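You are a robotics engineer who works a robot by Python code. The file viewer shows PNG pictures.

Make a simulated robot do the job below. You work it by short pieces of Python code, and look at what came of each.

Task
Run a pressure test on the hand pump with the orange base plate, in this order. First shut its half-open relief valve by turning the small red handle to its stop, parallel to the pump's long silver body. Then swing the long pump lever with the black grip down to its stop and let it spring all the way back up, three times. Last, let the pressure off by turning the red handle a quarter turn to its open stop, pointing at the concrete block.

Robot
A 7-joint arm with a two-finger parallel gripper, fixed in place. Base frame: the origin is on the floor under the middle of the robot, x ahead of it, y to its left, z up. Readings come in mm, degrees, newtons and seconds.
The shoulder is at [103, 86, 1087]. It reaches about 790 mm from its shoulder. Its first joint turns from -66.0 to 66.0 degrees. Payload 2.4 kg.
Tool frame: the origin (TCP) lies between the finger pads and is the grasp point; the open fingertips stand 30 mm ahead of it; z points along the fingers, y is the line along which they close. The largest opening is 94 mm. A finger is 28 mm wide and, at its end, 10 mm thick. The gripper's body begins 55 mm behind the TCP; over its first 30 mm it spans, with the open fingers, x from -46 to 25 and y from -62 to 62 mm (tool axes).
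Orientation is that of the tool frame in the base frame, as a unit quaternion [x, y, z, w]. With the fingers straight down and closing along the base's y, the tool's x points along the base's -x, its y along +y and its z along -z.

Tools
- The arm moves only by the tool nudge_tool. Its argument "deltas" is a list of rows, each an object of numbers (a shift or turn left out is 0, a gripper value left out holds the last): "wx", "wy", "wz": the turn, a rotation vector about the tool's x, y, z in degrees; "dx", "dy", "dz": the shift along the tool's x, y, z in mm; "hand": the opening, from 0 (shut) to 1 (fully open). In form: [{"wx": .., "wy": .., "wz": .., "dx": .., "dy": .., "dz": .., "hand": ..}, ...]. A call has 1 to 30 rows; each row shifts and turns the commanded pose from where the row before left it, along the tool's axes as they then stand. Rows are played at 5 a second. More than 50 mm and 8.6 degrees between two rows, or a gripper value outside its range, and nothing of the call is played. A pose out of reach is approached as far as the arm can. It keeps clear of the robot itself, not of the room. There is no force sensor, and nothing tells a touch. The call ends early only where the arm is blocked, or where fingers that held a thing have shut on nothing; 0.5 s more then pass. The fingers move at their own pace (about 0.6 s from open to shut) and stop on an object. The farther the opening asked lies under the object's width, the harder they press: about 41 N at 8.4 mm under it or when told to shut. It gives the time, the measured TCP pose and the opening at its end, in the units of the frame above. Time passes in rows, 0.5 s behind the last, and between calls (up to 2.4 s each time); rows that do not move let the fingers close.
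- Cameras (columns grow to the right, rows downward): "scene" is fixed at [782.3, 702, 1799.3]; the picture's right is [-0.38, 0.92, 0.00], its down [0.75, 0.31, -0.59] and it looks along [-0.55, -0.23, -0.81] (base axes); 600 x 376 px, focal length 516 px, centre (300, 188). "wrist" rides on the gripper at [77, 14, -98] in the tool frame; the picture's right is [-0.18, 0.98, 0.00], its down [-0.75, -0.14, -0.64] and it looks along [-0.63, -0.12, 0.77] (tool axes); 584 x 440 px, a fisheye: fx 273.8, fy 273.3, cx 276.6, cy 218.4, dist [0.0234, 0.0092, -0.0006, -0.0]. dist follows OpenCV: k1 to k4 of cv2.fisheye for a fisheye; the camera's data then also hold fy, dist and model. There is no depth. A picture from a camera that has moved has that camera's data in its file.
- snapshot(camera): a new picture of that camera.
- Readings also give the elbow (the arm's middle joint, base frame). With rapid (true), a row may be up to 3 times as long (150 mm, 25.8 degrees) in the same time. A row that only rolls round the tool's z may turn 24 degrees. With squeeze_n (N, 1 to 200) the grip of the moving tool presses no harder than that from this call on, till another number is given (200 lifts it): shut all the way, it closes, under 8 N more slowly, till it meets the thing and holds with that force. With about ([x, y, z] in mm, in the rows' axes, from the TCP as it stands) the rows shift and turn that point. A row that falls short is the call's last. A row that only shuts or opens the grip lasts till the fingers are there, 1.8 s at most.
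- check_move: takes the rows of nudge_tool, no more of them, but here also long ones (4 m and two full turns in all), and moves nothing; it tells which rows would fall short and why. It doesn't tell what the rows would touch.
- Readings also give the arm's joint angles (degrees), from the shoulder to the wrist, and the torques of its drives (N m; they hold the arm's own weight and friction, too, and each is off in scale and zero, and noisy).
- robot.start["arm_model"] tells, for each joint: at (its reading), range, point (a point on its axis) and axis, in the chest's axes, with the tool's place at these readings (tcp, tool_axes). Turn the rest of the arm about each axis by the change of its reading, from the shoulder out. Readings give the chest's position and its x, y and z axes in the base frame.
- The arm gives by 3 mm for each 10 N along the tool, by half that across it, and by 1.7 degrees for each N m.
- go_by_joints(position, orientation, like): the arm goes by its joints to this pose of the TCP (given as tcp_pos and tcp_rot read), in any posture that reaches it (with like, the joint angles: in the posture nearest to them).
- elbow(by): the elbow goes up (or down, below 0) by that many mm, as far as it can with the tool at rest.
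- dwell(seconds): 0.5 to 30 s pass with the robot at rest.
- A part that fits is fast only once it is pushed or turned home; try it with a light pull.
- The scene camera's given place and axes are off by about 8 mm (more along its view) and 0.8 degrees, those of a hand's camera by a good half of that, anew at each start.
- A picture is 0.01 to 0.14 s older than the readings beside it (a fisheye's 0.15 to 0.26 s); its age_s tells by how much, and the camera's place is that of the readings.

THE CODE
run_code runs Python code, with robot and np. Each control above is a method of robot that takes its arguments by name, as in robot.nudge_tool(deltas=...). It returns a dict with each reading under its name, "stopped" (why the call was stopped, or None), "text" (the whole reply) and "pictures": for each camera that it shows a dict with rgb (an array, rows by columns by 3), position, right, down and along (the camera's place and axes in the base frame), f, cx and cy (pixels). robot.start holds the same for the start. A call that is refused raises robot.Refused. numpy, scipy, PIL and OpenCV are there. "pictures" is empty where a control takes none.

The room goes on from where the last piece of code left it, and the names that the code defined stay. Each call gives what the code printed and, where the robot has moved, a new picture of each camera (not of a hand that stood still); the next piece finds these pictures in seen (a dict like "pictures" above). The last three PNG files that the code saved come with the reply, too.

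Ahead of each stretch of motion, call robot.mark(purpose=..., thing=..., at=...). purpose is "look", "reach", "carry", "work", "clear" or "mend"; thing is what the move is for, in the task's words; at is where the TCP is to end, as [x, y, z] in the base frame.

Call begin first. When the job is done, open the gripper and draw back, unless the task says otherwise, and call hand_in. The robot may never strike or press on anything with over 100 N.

Request:
begin()

```text
The code runs in /workdir/runs/start0.
clock: 0.0
tcp_pos: [276.1, 316.7, 1315.1]
tcp_rot: [0.0, 1.0, 0.0, 0.0]
opening: 94.1
joint angles: [-39.9, -13.2, 2.5, 70.5, 0.0, 106.9, 53.1]
joint torques: [0.11, -0.24, -4.59, -3.36, 0.05, 0.02, -0.01]
elbow: [126.0, 117.8, 1410.2]
chest position: [0.0, -0.1, 1119.3]
chest axes: [[1.0, 0.0, 0.0], [0.0, 1.0, 0.0], [0.0, 0.0, 1.0]]
at 0 s; pictures: scene, wrist
```

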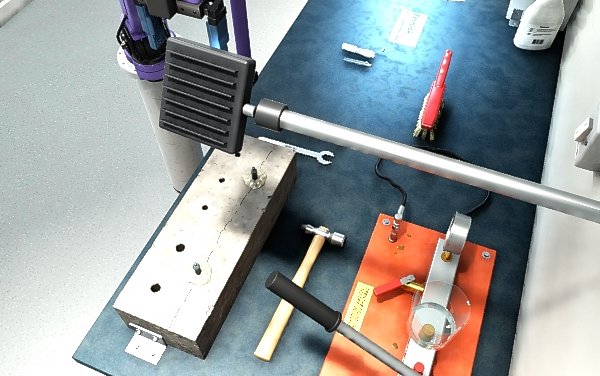

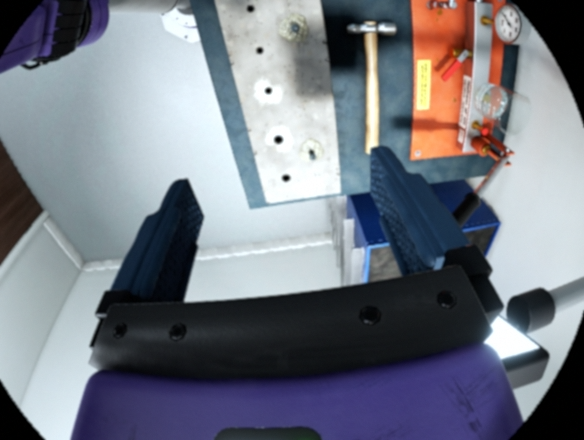

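```python
import pprint
from PIL import Image
s=robot.start
for k,v in s.items():
    if k!='pictures': print(k, v)
for n,p in s['pictures'].items():
    print(n,{k:v for k,v in p.items() if k!='rgb'})
    im=Image.fromarray(p['rgb']); im.resize((im.width*3,im.height*3),Image.LANCZOS).save(f'{n}0.png')
```

```text
stopped None
text clock: 0.0
tcp_pos: [276.1, 316.7, 1315.1]
tcp_rot: [0.0, 1.0, 0.0, 0.0]
opening: 94.1
joint angles: [-39.9, -13.2, 2.5, 70.5, 0.0, 106.9, 53.1]
joint torques: [0.11, -0.24, -4.59, -3.36, 0.05, 0.02, -0.01]
elbow: [126.0, 117.8, 1410.2]
chest position: [0.0, -0.1, 1119.3]
chest axes: [[1.0, 0.0, 0.0], [0.0, 1.0, 0.0], [0.0, 0.0, 1.0]]
clock 0.0
tcp_pos [276.1, 316.7, 1315.1]
tcp_rot [0.0, 1.0, 0.0, 0.0]
opening 94.1
joint angles [-39.9, -13.2, 2.5, 70.5, 0.0, 106.9, 53.1]
joint torques [0.11, -0.24, -4.59, -3.36, 0.05, 0.02, -0.01]
elbow [126.0, 117.8, 1410.2]
chest position [0.0, -0.1, 1119.3]
chest axes [[1.0, 0.0, 0.0], [0.0, 1.0, 0.0], [0.0, 0.0, 1.0]]
arm_model {'at': [-39.91, -13.22, 2.53, 70.54, -0.01, 106.93, 53.13], 'range': [[-64.0, 64.0], [-129.0, 129.0], [-84.0, 118.0], [2.0, 147.0], [-164.0, 164.0], [-115.0, 115.0], [-172.0, 172.0]], 'point': [[0.0, 0.0, -113.0], [102.8, 86.0, -33.0], [102.8, 86.0, 0.0], [126.4, 117.4, 289.7], [171.1, 177.1, 340.2], [276.0, 317.0, 393.4], [276.0, 317.0, 330.4]], 'axis': [[0.0, 0.0, -1.0], [0.0, 0.0, -1.0], [-0.8, 0.6, 0.0], [-0.8, 0.6, 0.0], [0.574, 0.7653, 0.2913], [-0.8, 0.6, -0.0001], [0.0001, 0.0, -1.0]], 'slides': [False, False, False, False, False, False, False], 'tcp': [276.1, 317.0, 195.4], 'tool_axes': [[-1.0, 0.0, -0.0001], [0.0, 1.0, 0.0], [0.0001, 0.0, -1.0]]}
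scene {'position': array([ 782.3,  702. , 1799.3]), 'right': array([-0.3835,  0.9235,  0.    ]), 'down': array([ 0.7455,  0.3096, -0.5902]), 'along': array([-0.5451, -0.2263, -0.8072]), 'f': 516.5, 'cx': 300.0, 'cy': 188.0, 'age_s': 0.029}
wrist {'position': array([ 198.7,  331.1, 1414.3]), 'right': array([ 1.835e-01,  9.830e-01, -8.000e-04]), 'down': array([ 0.7534, -0.1401,  0.6425]), 'along': array([ 0.6314, -0.1185, -0.7663]), 'f': 273.8, 'cx': 276.6, 'cy': 218.4, 'fy': 273.3, 'dist': array([ 0.0234,  0.0092, -0.0006, -0.    ]), 'model': 'fisheye', 'age_s': 0.201}
at 0 s; pictures: scene0.png, wrist0.png
```

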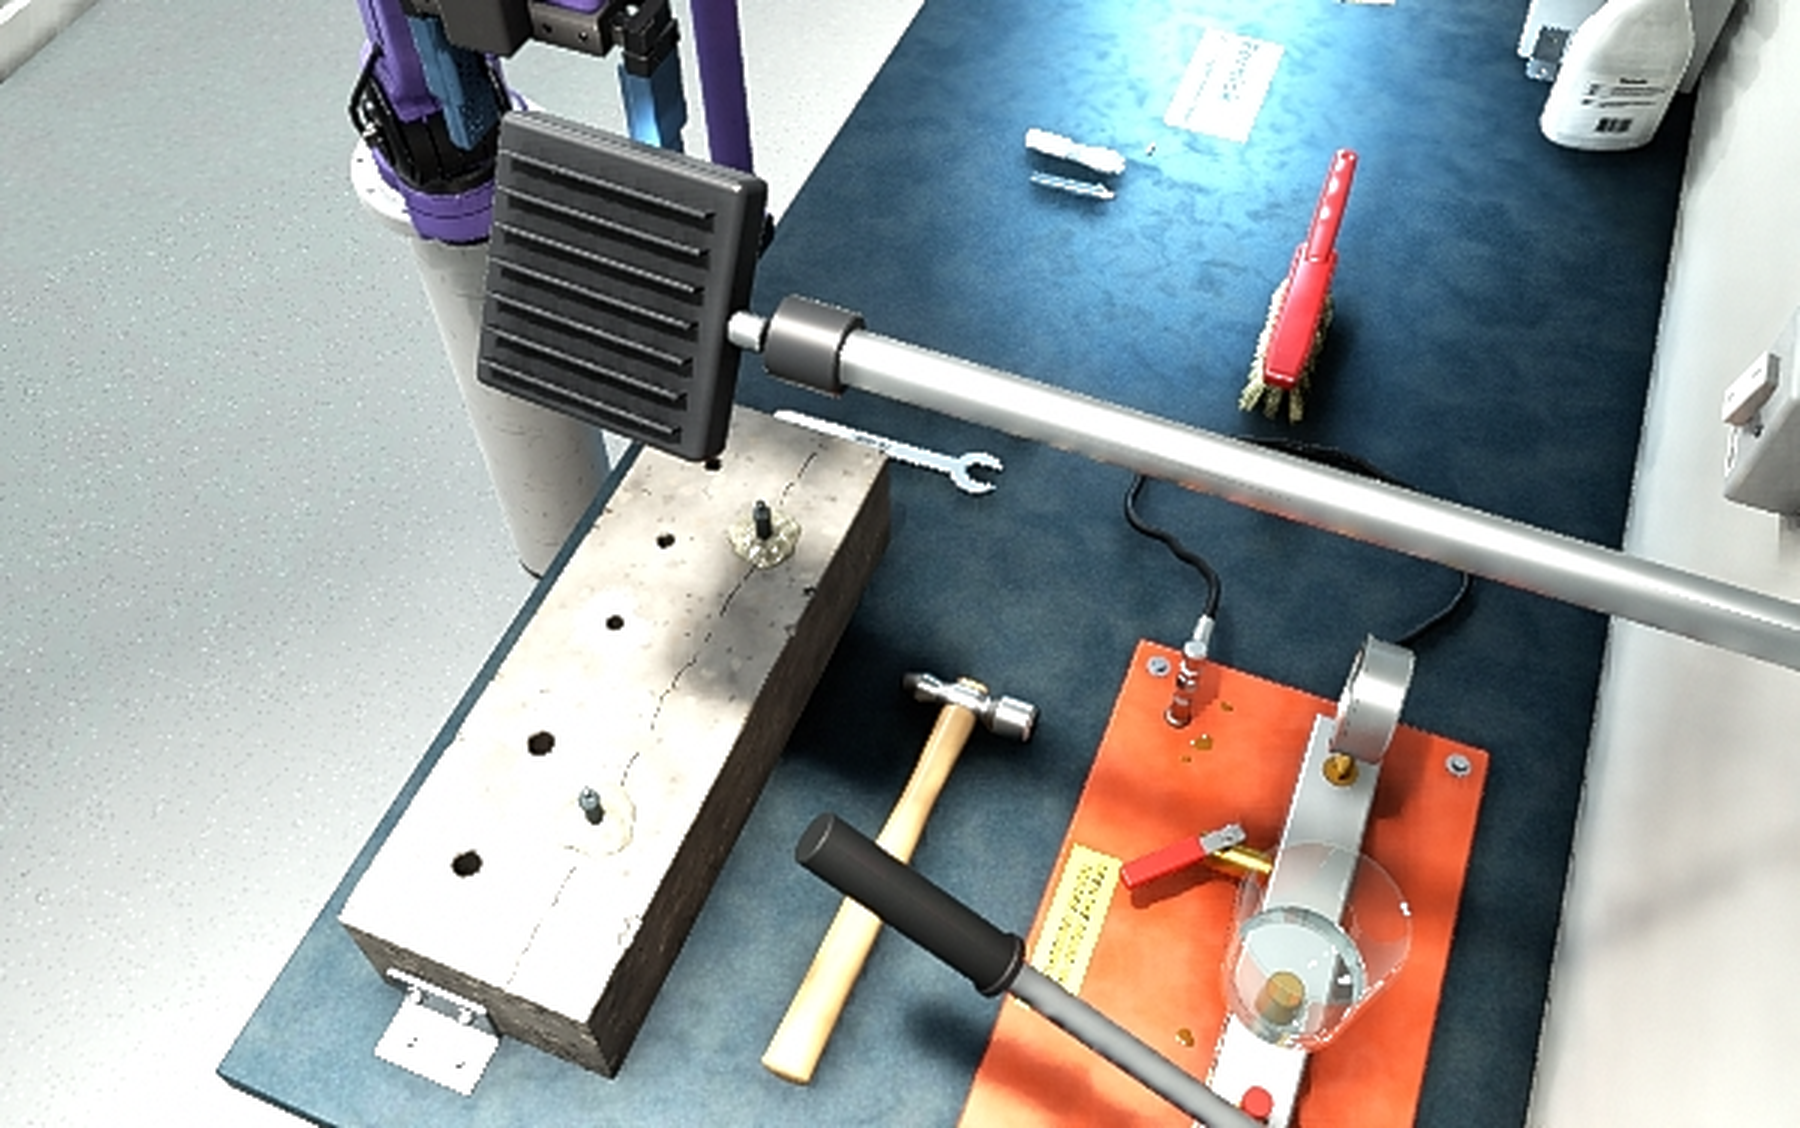

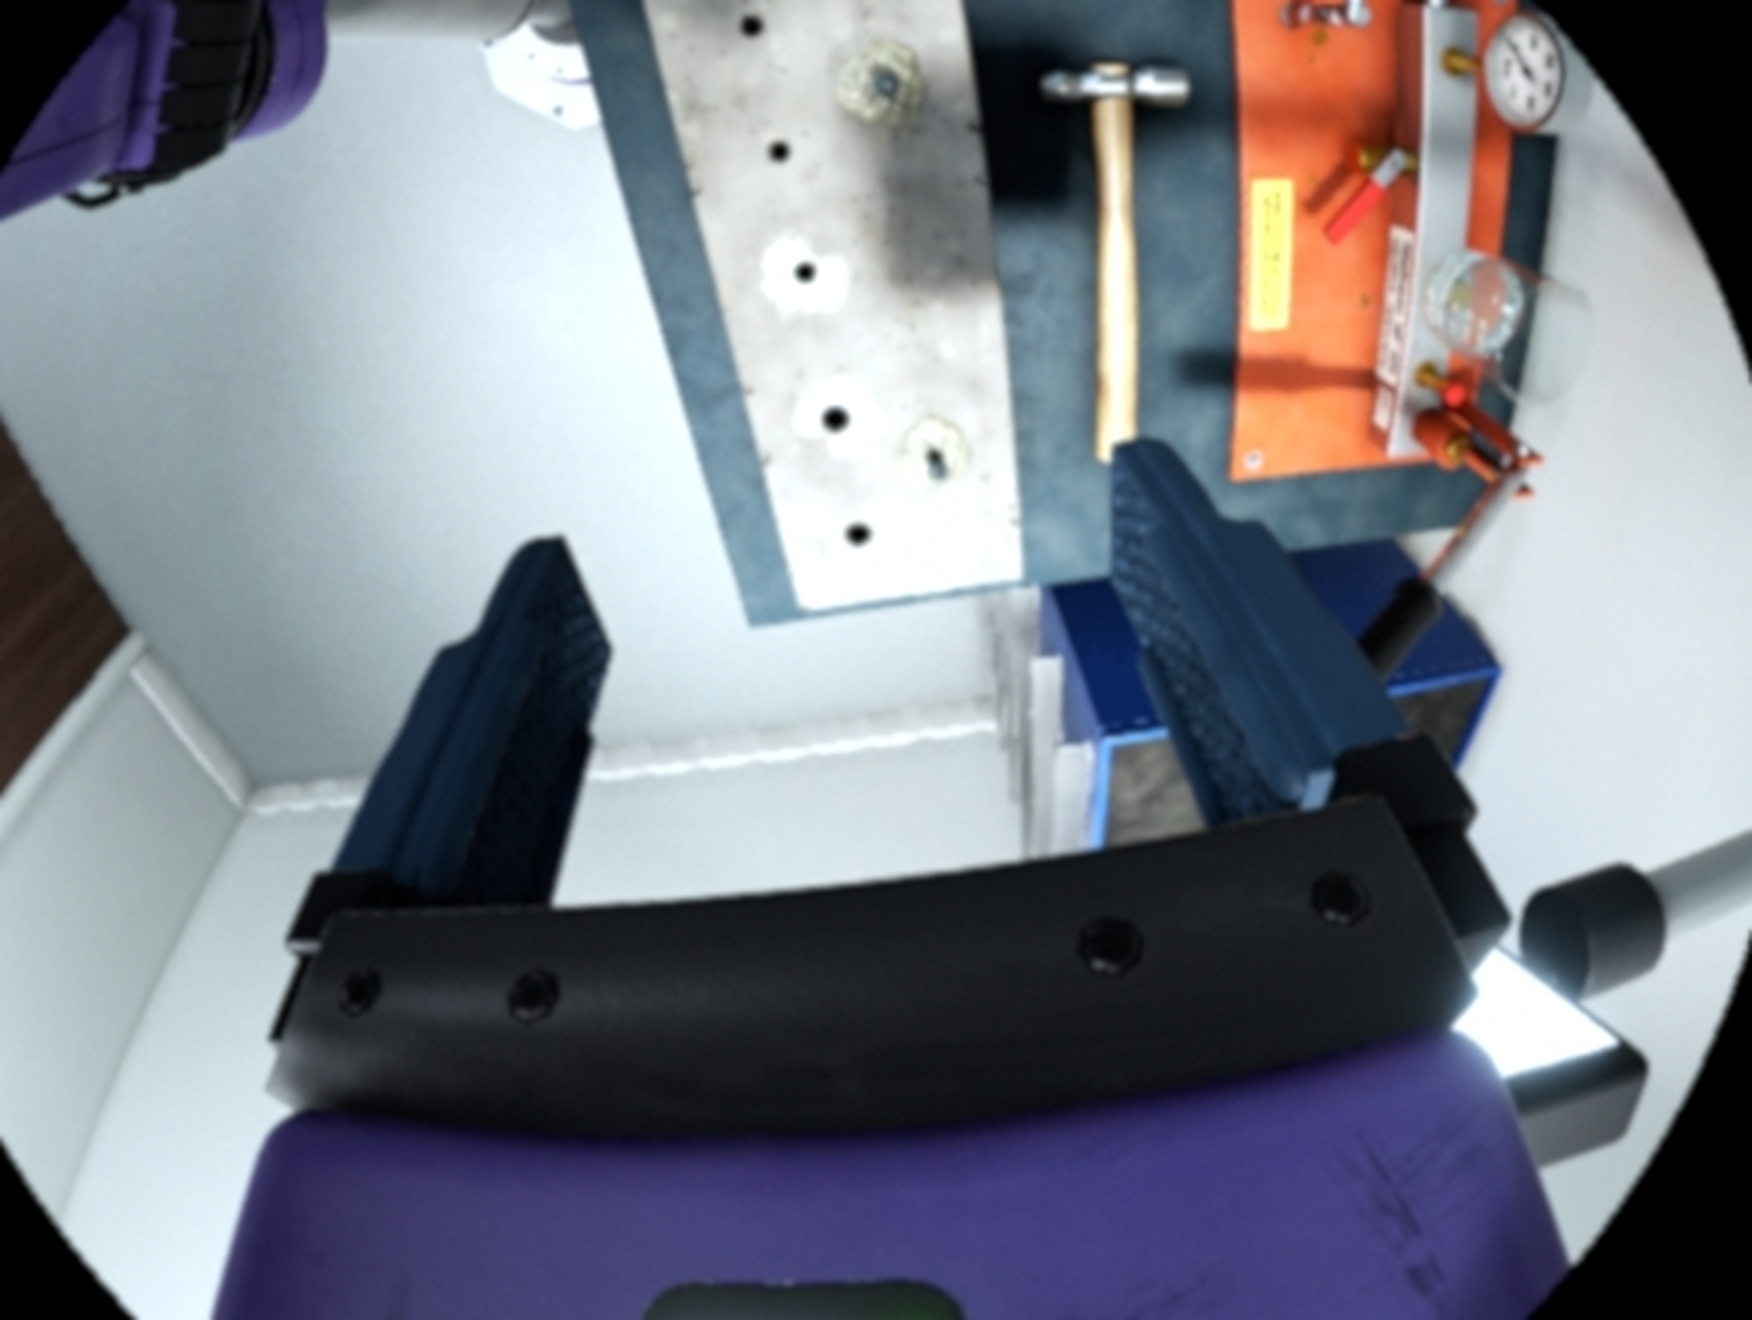

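```python
import cv2
from scipy.spatial.transform import Rotation as Rot
np.set_printoptions(precision=1,suppress=True,linewidth=150)
def ray(p,u,v):
    if p.get('model')=='fisheye':
        K=np.array([[p['f'],0,p['cx']],[0,p['fy'],p['cy']],[0,0,1.]])
        x=(u-p['cx'])/p['f']; y=(v-p['cy'])/p['fy']; rd=np.hypot(x,y); th=rd; k=p['dist']
        for _ in range(30):
            th=rd/(1+k[0]*th**2+k[1]*th**4+k[2]*th**6+k[3]*th**8)
        d=np.array([x/rd*np.sin(th),y/rd*np.sin(th),np.cos(th)])
    else:
        d=np.array([(u-p['cx'])/p['f'],(v-p['cy'])/p['f'],1.])
    w=d[0]*np.array(p['right'])+d[1]*np.array(p['down'])+d[2]*np.array(p['along'])
    return np.array(p['position'],float),w/np.linalg.norm(w)
def proj(p,X):
    d=np.array(X,float)-p['position']; x,y,z=d@p['right'],d@p['down'],d@p['along']
    if p.get('model')=='fisheye':
        r=np.hypot(x,y); th=np.arctan2(r,z); k=p['dist']
        td=th*(1+k[0]*th**2+k[1]*th**4+k[2]*th**6+k[3]*th**8)
        return np.array([p['cx']+p['f']*td*x/r,p['cy']+p['fy']*td*y/r])
    return np.array([p['cx']+p['f']*x/z,p['cy']+p['f']*y/z])
def tri(*obs):
    A=np.zeros((3,3));b=np.zeros(3);rs=[ray(*o) for o in obs]
    for o,d in rs:
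        M=np.eye(3)-np.outer(d,d);A+=M;b+=M@o
    X=np.linalg.solve(A,b)
    return X,[round(float(np.linalg.norm(np.cross(X-o,d))),1) for o,d in rs]
def onz(p,u,v,z):
    o,d=ray(p,u,v);return o+d*(z-o[2])/d[2]
def crop(p,u0,v0,u1,v1,sc,name,grid=10):
    im=Image.fromarray(p['rgb']).crop((u0,v0,u1,v1)).resize(((u1-u0)*sc,(v1-v0)*sc),Image.BICUBIC)
    a=np.array(im).copy()
    if grid:
        for u in range((u0//grid+1)*grid,u1,grid):
            x=int((u-u0+.5)*sc); cv2.line(a,(x,0),(x,8),(0,255,0),1); cv2.putText(a,str(u),(x-12,20),0,.4,(0,255,0),1)
        for v in range((v0//grid+1)*grid,v1,grid):
            y=int((v-v0+.5)*sc); cv2.line(a,(0,y),(8,y),(0,255,0),1); cv2.putText(a,str(v),(10,y+4),0,.4,(0,255,0),1)
        for u in range((u0//grid+1)*grid,u1,grid):
            for v in range((v0//grid+1)*grid,v1,grid):
                cv2.circle(a,(int((u-u0+.5)*sc),int((v-v0+.5)*sc)),1,(0,255,0),-1)
    Image.fromarray(a).save(name)
S0=s['pictures']['scene'];W0=s['pictures']['wrist']
def t3(a,b): return tri((S0,a[0]/3-.33,a[1]/3-.33),(W0,b[0]/3-.33,b[1]/3-.33))
for n,a,b in [('hole5',(467,863),(857,533)),('hole4',(541,742),(835,418)),('hole3',(615,622),(805,271)),('hole2',(666,540),(779,151)),('hole1',(712,464),(751,25)),
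 ('hammer head',(972,690),(1112,75)),('handle tip',(1127,876),(1332,238)),('handle piv',(1232,834),(1396,160)),('gauge base',(1340,772),(1457,62)),('red knob',(1257,1102),(1456,394)),
 ('table corner',(218,1075),(750,626)),('block c1',(340,918),(800,608)),('block c2',(587,1022),(1022,577)),('grip collar',(1005,968),(1425,595)),('lamp collar',(812,345),(1592,925))]:
    print(n,*t3(a,b))
crop(S0,340,190,520,376,7,'a.png');crop(W0,400,0,560,240,6,'b.png')
```

```text
hole5 [500.2 293.6 916.4] [0.4, 0.4]
hole4 [409.2 294.1 919.5] [0.0, 0.0]
hole3 [309.4 294.4 922.2] [0.2, 0.2]
hole2 [235.2 294.6 924.6] [0.2, 0.2]
hole1 [161.3 294.4 926.5] [0.1, 0.1]
hammer head [216.6 519.2 831.9] [4.0, 4.0]
handle tip [331.7 669.2 868.1] [4.5, 4.5]
handle piv [274.  724.6 863.5] [4.2, 4.2]
gauge base [198.2 780.9 859.2] [4.1, 4.1]
red knob [450.2 782.8 896.3] [3.2, 3.2]
table corner [652.4 169.7 800.5] [2.1, 2.1]
block c1 [559.9 240.  913.1] [0.7, 0.7]
block c2 [559.7 410.  914.4] [1.6, 1.6]
grip collar [ 497.4  639.  1073.9] [0.3, 0.3]
lamp collar [ 385.3  499.6 1344.1] [1.6, 1.6]
at 0 s; pictures: a.png, b.png
```

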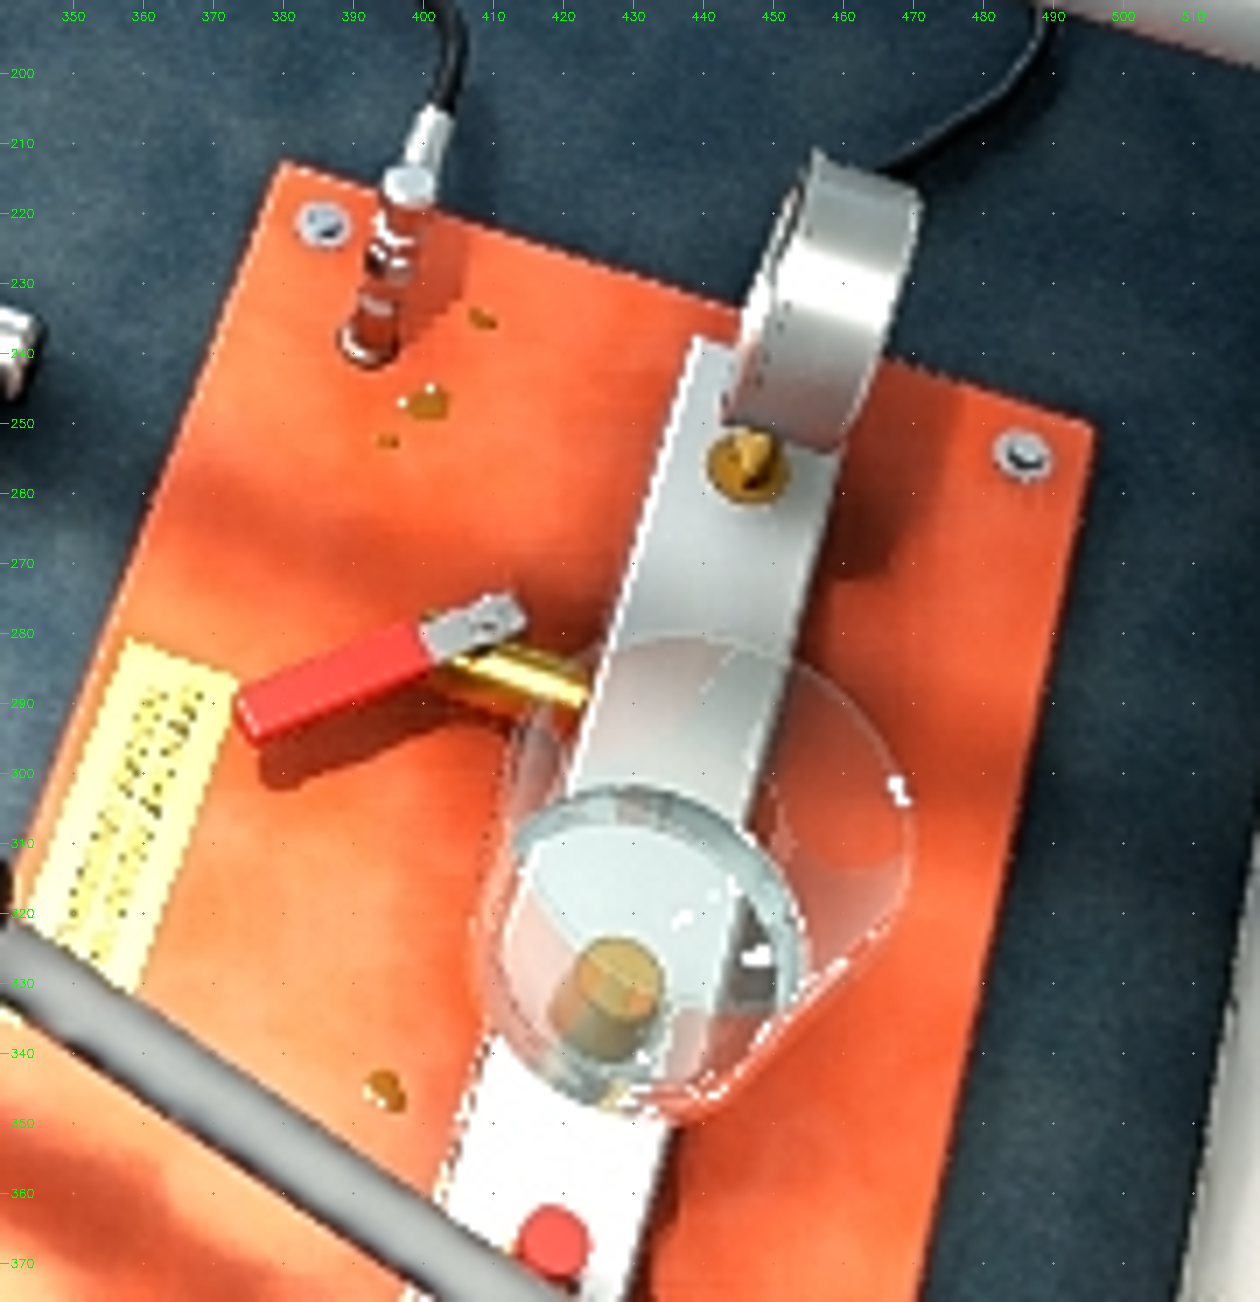

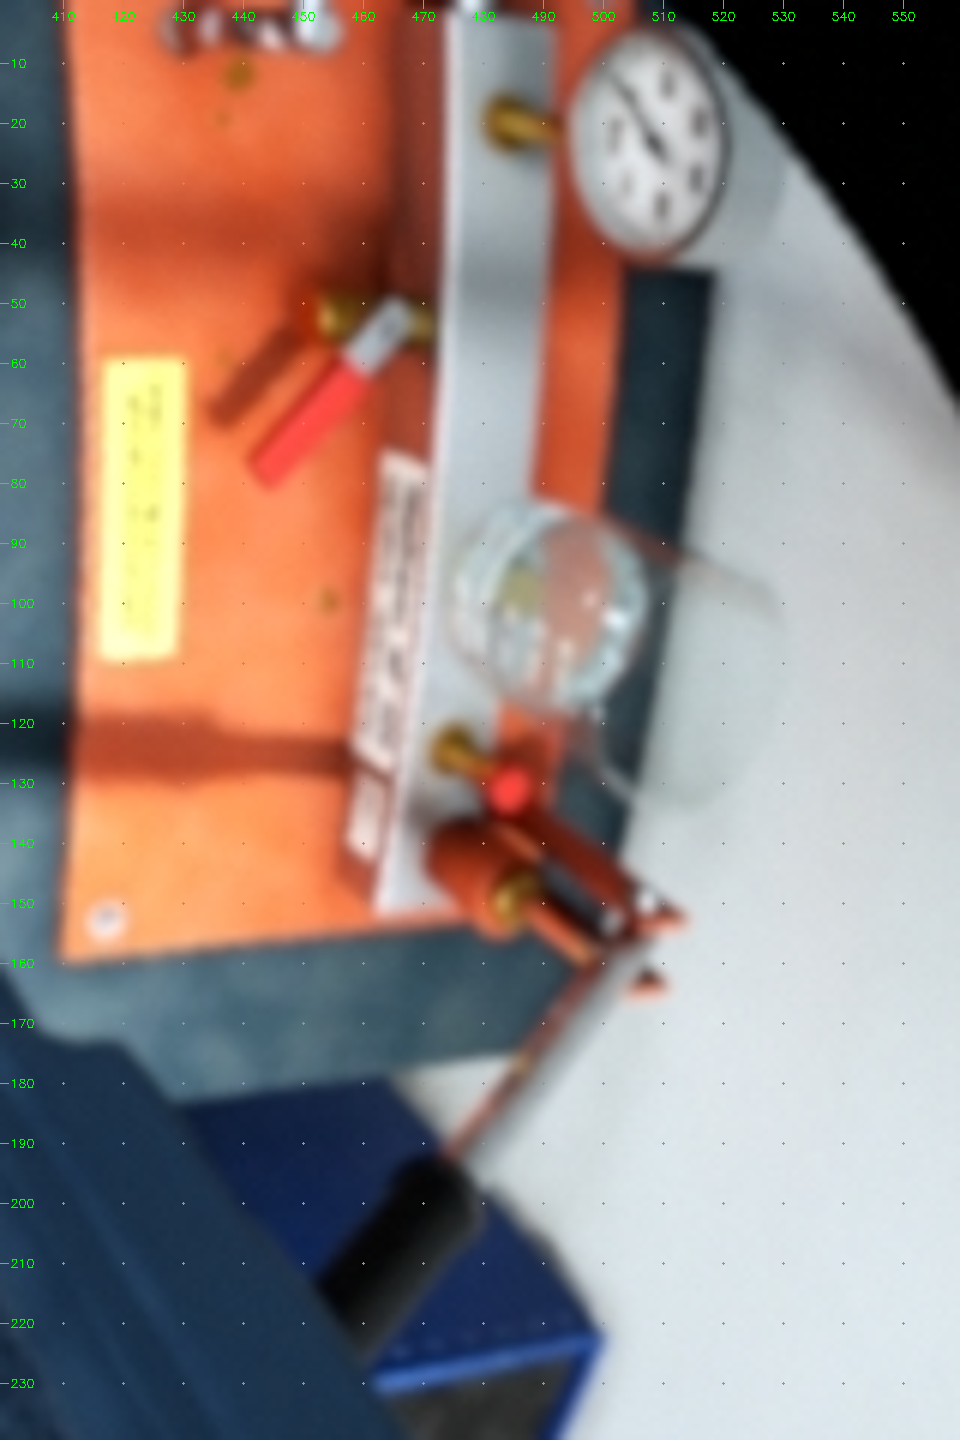

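```python
crop(S0,140,0,310,170,7,'a.png');crop(W0,470,270,584,400,8,'b.png')
for n,a,b in [('lamp -x+y top',(752,180),(1632,1130)),('lamp -x+y bot',(766,190),(1646,1068)),('lamp +x+y bot',(724,455),(1497,942))]:
    print(n,*t3(a,b))
for z in (1330,1360,1390):
    print(z,[onz(S0,u/3,v/3,z) for u,v in [(505,112),(752,180),(712,458),(478,382)]])
print('arm',[onz(S0,u/3,v/3,1344) for u,v in [(860,360),(1300,490),(1790,632)]])
o,d=ray(S0,817/3,838/3);print('grip end',o+d*(497-o[0])/d[0])
o,d=ray(W0,507,156);print('lever pivot',o+d*(497-o[0])/d[0])
o,d=ray(S0,1235/3,1120/3);print('lever shaft',o+d*(497-o[0])/d[0])
print('wall',[onz(S0,u/3,v/3,810) for u,v in [(1530,1120),(1690,150)]])
```

```text
lamp -x+y top [ 363.4  465.5 1400.5] [0.3, 0.3]
lamp -x+y bot [ 355.3  467.8 1390.4] [1.2, 1.2]
lamp +x+y bot [ 431.1  490.4 1323.4] [10.6, 10.6]
1330 [array([ 291.,  294., 1330.]), array([ 290.1,  424.2, 1330. ]), array([ 446.,  482., 1330.]), array([ 446.3,  375. , 1330. ])]
1360 [array([ 322.4,  320.1, 1360. ]), array([ 321.5,  442. , 1360. ]), array([ 467.5,  496. , 1360. ]), array([ 467.8,  395.9, 1360. ])]
1390 [array([ 353.8,  346.2, 1390. ]), array([ 353. ,  459.7, 1390. ]), array([ 489. ,  510.1, 1390. ]), array([ 489.3,  416.8, 1390. ])]
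arm [array([ 387. ,  520.4, 1344. ]), array([ 385. ,  700.4, 1344. ]), array([ 381.9,  875.6, 1344. ])]
grip end [ 497.   541.4 1137.1]
lever pivot [497.  826.9 943.5]
lever shaft [497.  768.8 992.9]
wall [array([361.4, 954.7, 810. ]), array([-649.2,  948.5,  810. ])]
at 0 s; pictures: a.png, b.png
```

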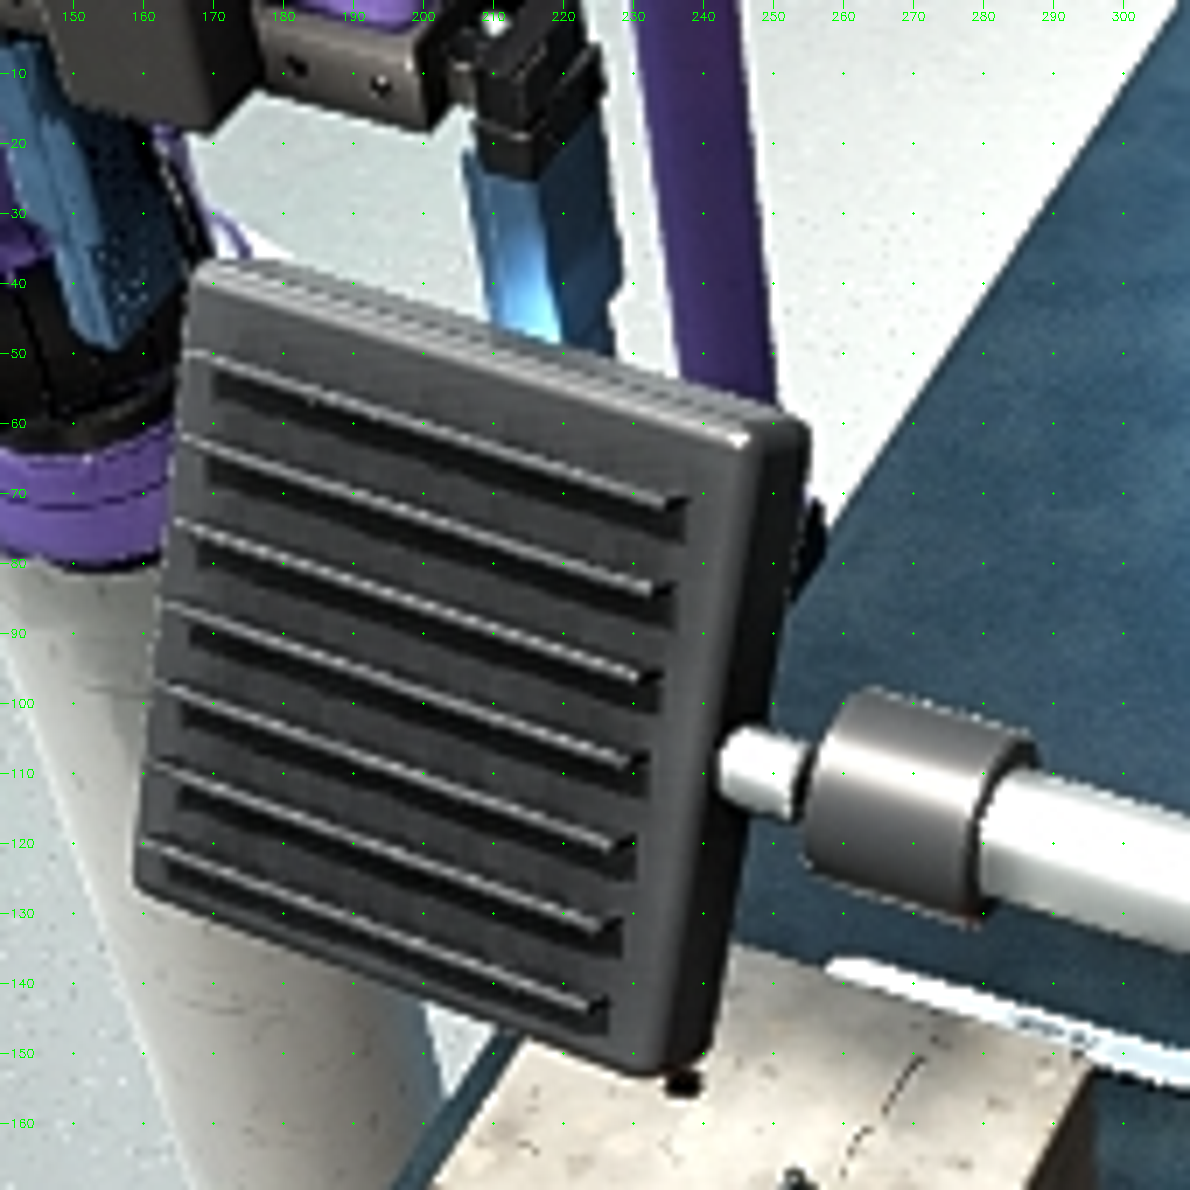

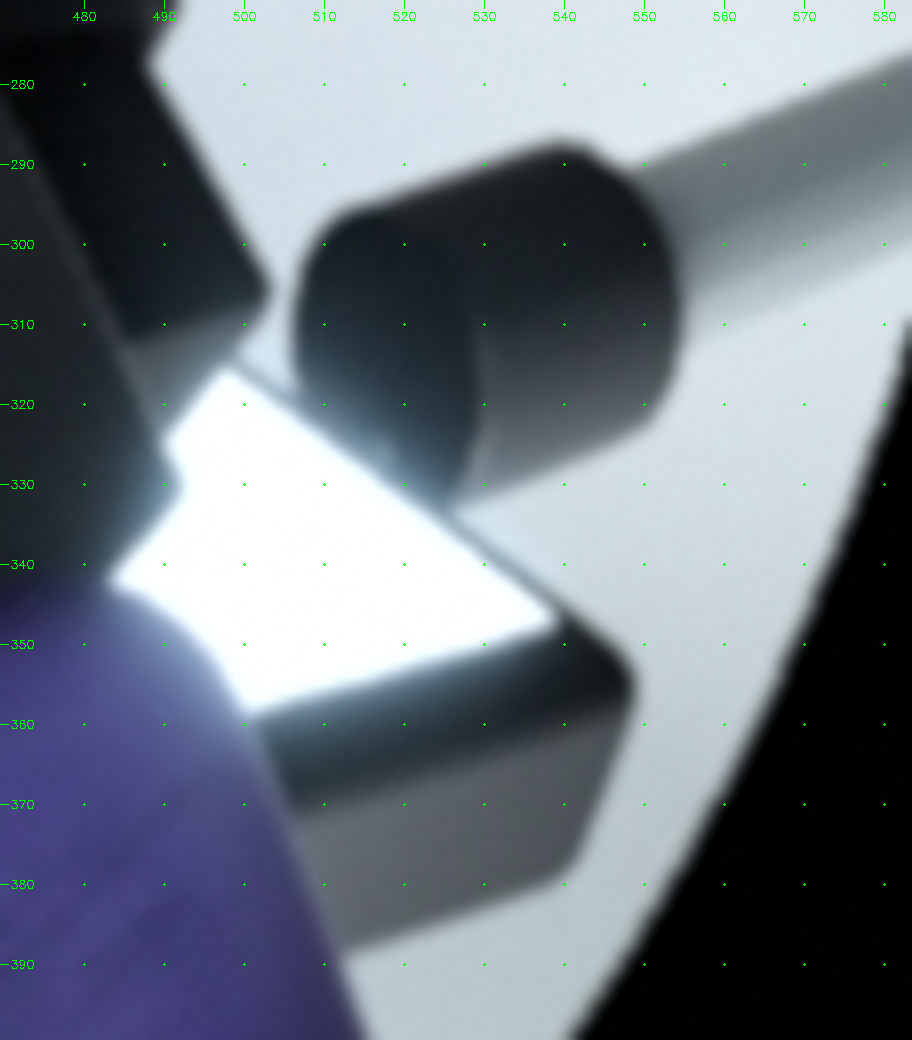

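```python
from scipy.optimize import least_squares
from scipy.spatial.transform import Slerp
AM=s['arm_model'];CH=np.array(s['chest position'])
def fk(q):
    R=np.eye(3);t=np.zeros(3);pts=[]
    for i in range(7):
        p=np.array(AM['point'][i]);a=np.array(AM['axis'][i]);a=a/np.linalg.norm(a)
        pts.append(R@p+t+CH)
        Ri=Rot.from_rotvec(a*np.radians(q[i]-AM['at'][i])).as_matrix()
        t=t+R@(p-Ri@p);R=R@Ri
    return R@np.array(AM['tcp'])+t+CH,R@np.array(AM['tool_axes']).T,pts
LO=np.array(AM['range'])[:,0];HI=np.array(AM['range'])[:,1]
def ik(p,R,q0):
    def f(q):
        pp,RR,_=fk(q);return np.r_[pp-p,200*Rot.from_matrix(RR.T@R).as_rotvec(),0.02*(q-q0)]
    r=least_squares(f,np.clip(q0,LO+.01,HI-.01),bounds=(LO,HI));return r.x,np.linalg.norm(r.fun[:6])
RD=np.diag([-1.,1,-1])
def ori(az,tilt,roll=0):
    return Rot.from_euler('z',az,degrees=True).as_matrix()@Rot.from_euler('y',-tilt,degrees=True).as_matrix()@RD@Rot.from_euler('z',roll,degrees=True).as_matrix()
cmd=[np.array(s['tcp_pos']),Rot.from_quat(s['tcp_rot']).as_matrix()]
last=s
def rows_for(poses,hands=None):
    p,R=cmd;rows=[]
    for i,(pp,RR) in enumerate(poses):
        d=R.T@(pp-p);w=Rot.from_matrix(R.T@RR).as_rotvec(degrees=True)
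        r=dict(dx=d[0],dy=d[1],dz=d[2],wx=w[0],wy=w[1],wz=w[2]);r={k:float(v) for k,v in r.items()}
        if hands is not None and hands[i] is not None:r['hand']=float(hands[i])
        rows.append(r);p,R=pp,RR
    return rows
log=[]
def go(poses,hands=None,**kw):
    global last
    r=robot.nudge_tool(deltas=rows_for(poses,hands),**kw);last=r
    cmd[0],cmd[1]=poses[-1]
    Rm=Rot.from_quat(r['tcp_rot']).as_matrix()
    log.append((r,cmd[0].copy(),cmd[1].copy()))
    print('t',r['clock'],'stopped',r['stopped'],'pos',r['tcp_pos'],'err',np.array(r['tcp_pos'])-cmd[0],'roterr',Rot.from_matrix(Rm@cmd[1].T).as_rotvec(degrees=True),'open',r['opening'])
    print('   q',r['joint angles'],'tau',r['joint torques'])
    return r
def ease(n):
    u=np.arange(1,n+1)/n;return 0.5-0.5*np.cos(np.pi*u)
def bez(P,u):
    P=[np.array(x,float) for x in P]
    while len(P)>1:P=[a*(1-u)+b*u for a,b in zip(P[:-1],P[1:])]
    return P[0]
def curve(P,R0,R1,n):
    sl=Slerp([0,1],Rot.from_matrix([R0,R1]));return [(bez(P,u),sl(min(u,1)).as_matrix()) for u in ease(n)]
lamp=np.array([[355+a*57+b*9,y,1390-a*105+b*8] for a in np.linspace(0,1,12) for y in np.linspace(350,467,12) for b in (0,1)]+[[385+dx,y,1344+dz] for y in np.linspace(470,950,40) for dx,dz in((-18,0),(0,-18),(-13,-13))])
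def segd(X,a,b):
    t=np.clip((X-a)@(b-a)/((b-a)@(b-a)),0,1);return np.linalg.norm(X-a-t[:,None]*(b-a),axis=1).min()
def preview(poses,step=1):
    q=np.array(last['joint angles'],float)
    for i,(p,R) in enumerate(poses):
        q,e=ik(p,R,q);_,_,pts=fk(q)
        if i%step==0 or i==len(poses)-1:
            print(i,p,'e%.1f'%e,q,'wr',pts[5],'lamp: fore %.0f hand %.0f'%(min(segd(lamp,pts[4],pts[5]),segd(lamp,pts[3],pts[4])),segd(lamp,pts[5],p)))
    rs=rows_for(poses);print('max step',max(np.linalg.norm([r['dx'],r['dy'],r['dz']]) for r in rs),max(np.linalg.norm([r['wx'],r['wy'],r['wz']]) for r in rs))
RV=ori(70,35)
path=curve([cmd[0],(220,335,1180),(222,485,1105),(256,582,975)],cmd[1],RV,17)
preview(path)
print(robot.check_move(deltas=rows_for(path))['text'])
# finger outline in the tool frame (plane x=+14)
for u,v in [(563,537),(525,545),(480,625),(440,652),(335,870),(1115,445),(1165,443),(1222,518),(1262,522),(1405,735),(1300,805)]:
    o,d=ray(W0,u/3,v/3);o=RD.T@(o-cmd[0]);d=RD.T@d;print((u,v),o+d*(14-o[0])/d[0])
o,d=ray(W0,608/3,650/3);o=RD.T@(o-cmd[0]);d=RD.T@d;print(o+d*(-47-o[1])/d[1])
for tip,R in [((329,704,855),RV),((318,750,860),RV),((318,750,860),ori(70,40))]:
    print(ik(np.array(tip)-30*R[:,2],R,np.array([-55,-13,50,40,0,60,0.])))
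```

```text
0 [ 274.7  317.2 1311.7] e0.0 [-39.9 -13.5   1.9  71.9  -0.1 105.8  52.8] wr [ 273.7  316.6 1509.7] lamp: fore 147 hand 87
1 [ 270.6  319.  1301.6] e0.0 [-40.1 -14.4   0.3  76.   -0.4 102.5  52.1] wr [ 267.   316.4 1499.6] lamp: fore 144 hand 92
2 [ 264.5  322.9 1285.7] e0.0 [-40.4 -15.7  -1.8  81.9  -0.9  97.2  50.9] wr [ 256.8  317.1 1483.5] lamp: fore 140 hand 99
3 [ 257.   330.2 1265. ] e0.0 [-40.9 -17.4  -3.8  88.6  -1.6  90.6  49.4] wr [ 244.   319.5 1462.3] lamp: fore 136 hand 109
4 [ 249.3  341.8 1240.8] e0.0 [-41.7 -19.4  -5.1  95.3  -2.5  82.8  47.8] wr [ 230.3  324.8 1437.1] lamp: fore 136 hand 121
5 [ 242.3  358.3 1214.2] e0.0 [-42.6 -21.4  -5.2 101.4  -3.6  74.1  45.9] wr [ 217.   333.6 1409. ] lamp: fore 140 hand 135
6 [ 236.7  379.9 1186.2] e0.0 [-43.5 -23.4  -3.6 106.3  -4.9  64.8  43.8] wr [ 205.5  346.1 1378.8] lamp: fore 150 hand 149
7 [ 233.2  405.7 1157.5] e0.0 [-44.3 -25.1  -0.5 109.7  -6.5  55.1  41.4] wr [ 196.9  361.8 1347.2] lamp: fore 164 hand 164
8 [ 231.9  434.4 1128.8] e0.0 [-44.8 -26.4   4.2 111.5  -8.3  45.5  38.8] wr [ 191.8  379.9 1314.9] lamp: fore 180 hand 180
9 [ 232.9  464.2 1100.4] e0.0 [-45.1 -27.4   9.9 111.8 -10.3  36.3  36. ] wr [ 190.3  399.  1282.4] lamp: fore 195 hand 196
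10 [ 235.7  493.1 1072.9] e0.0 [-45.2 -28.   16.2 110.9 -12.4  28.   33. ] wr [ 192.   417.7 1250.7] lamp: fore 202 hand 204
11 [ 239.7  519.4 1046.9] e0.0 [-45.  -28.4  22.4 108.9 -14.4  21.   30.1] wr [ 196.1  434.8 1220.5] lamp: fore 205 hand 211
12 [ 244.4  541.7 1023.3] e0.0 [-44.7 -28.6  28.2 106.5 -16.   15.2  27.3] wr [ 201.7  449.3 1193.2] lamp: fore 204 hand 220
13 [ 248.9  559.4 1003.3] e0.0 [-44.2 -28.9  33.1 103.9 -17.1  10.9  24.5] wr [ 207.5  460.8 1169.9] lamp: fore 203 hand 230
14 [252.7 572.  988. ] e0.0 [-43.5 -29.5  36.9 101.6 -17.4   7.9  22. ] wr [ 212.5  468.8 1152.2] lamp: fore 204 hand 240
15 [255.1 579.5 978.3] e0.0 [-42.7 -30.2  39.4 100.  -17.3   6.2  20.2] wr [ 215.9  473.6 1141. ] lamp: fore 205 hand 243
16 [256. 582. 975.] e0.0 [-42.4 -30.5  40.2  99.4 -17.2   5.7  19.5] wr [ 217.1  475.2 1137.1] lamp: fore 205 hand 245
max step 41.13819685181855 7.127883030214892
every row is in reach
(563, 537) [ 14.  -45.3  20.6]
(525, 545) [ 14.  -53.   20.6]
(480, 625) [ 14.  -53.6  -2.6]
(440, 652) [ 14.  -59.1  -8. ]
(335, 870) [ 14.  -58.8 -49.7]
(1115, 445) [14.  50.6 21.6]
(1165, 443) [14.  59.  20.3]
(1222, 518) [14.  59.2 -4.2]
(1262, 522) [14.  64.7 -6.4]
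(1405, 735) [ 14.   64.  -48.8]
(1300, 805) [ 14.   48.5 -54.7]
[-13.4 -47.   22.3]
(array([-48. , -20. ,  73.2,  52.9,   3.5,  19. ,  -5. ]), np.float64(0.012757679286367157))
(array([-58.3, -10.2,  84.3,  27.6,   1.6,  33.2,  -2.7]), np.float64(0.008845165836488372))
(array([-53.7, -15.8,  80. ,  39.5,   0.9,  20.5,  -1.2]), np.float64(0.008714639458510951))
at 0 s; pictures: scene, wrist
```

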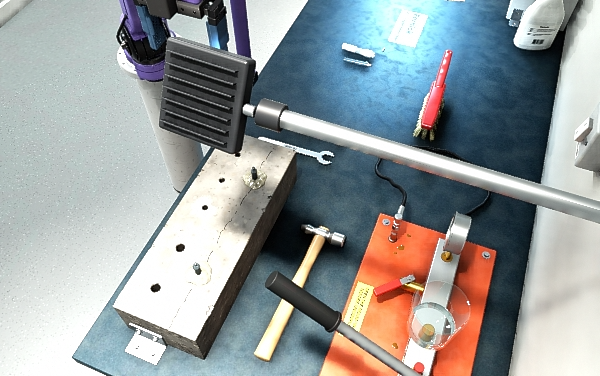

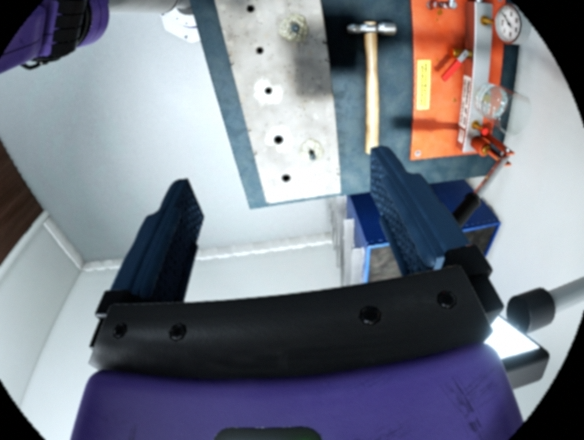

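```python
robot.mark(purpose="reach",thing="small red handle of the relief valve",at=[256,582,975])
r=go(path)
W1=robot.snapshot(camera='wrist')['pictures']['wrist'];S1=robot.snapshot(camera='scene')['pictures']['scene']
def big(p,name,sc=3):
    im=Image.fromarray(p['rgb']); im.resize((im.width*sc,im.height*sc),Image.BICUBIC).save(name)
big(W1,'a.png');big(S1,'b.png')
r1=r
```

```text
t 3.9 stopped None pos [254.8, 583.0, 975.6] err [-1.2  1.   0.6] roterr [-0.   0.  -0.1] open 94.1
   q [-43.6, -29.2, 40.1, 99.7, -17.5, 5.5, 19.8] tau [-0.3, 0.26, -8.9, -3.57, -0.06, -0.67, 0.01]
at 4 s; pictures: scene, wrist, a.png, b.png
```

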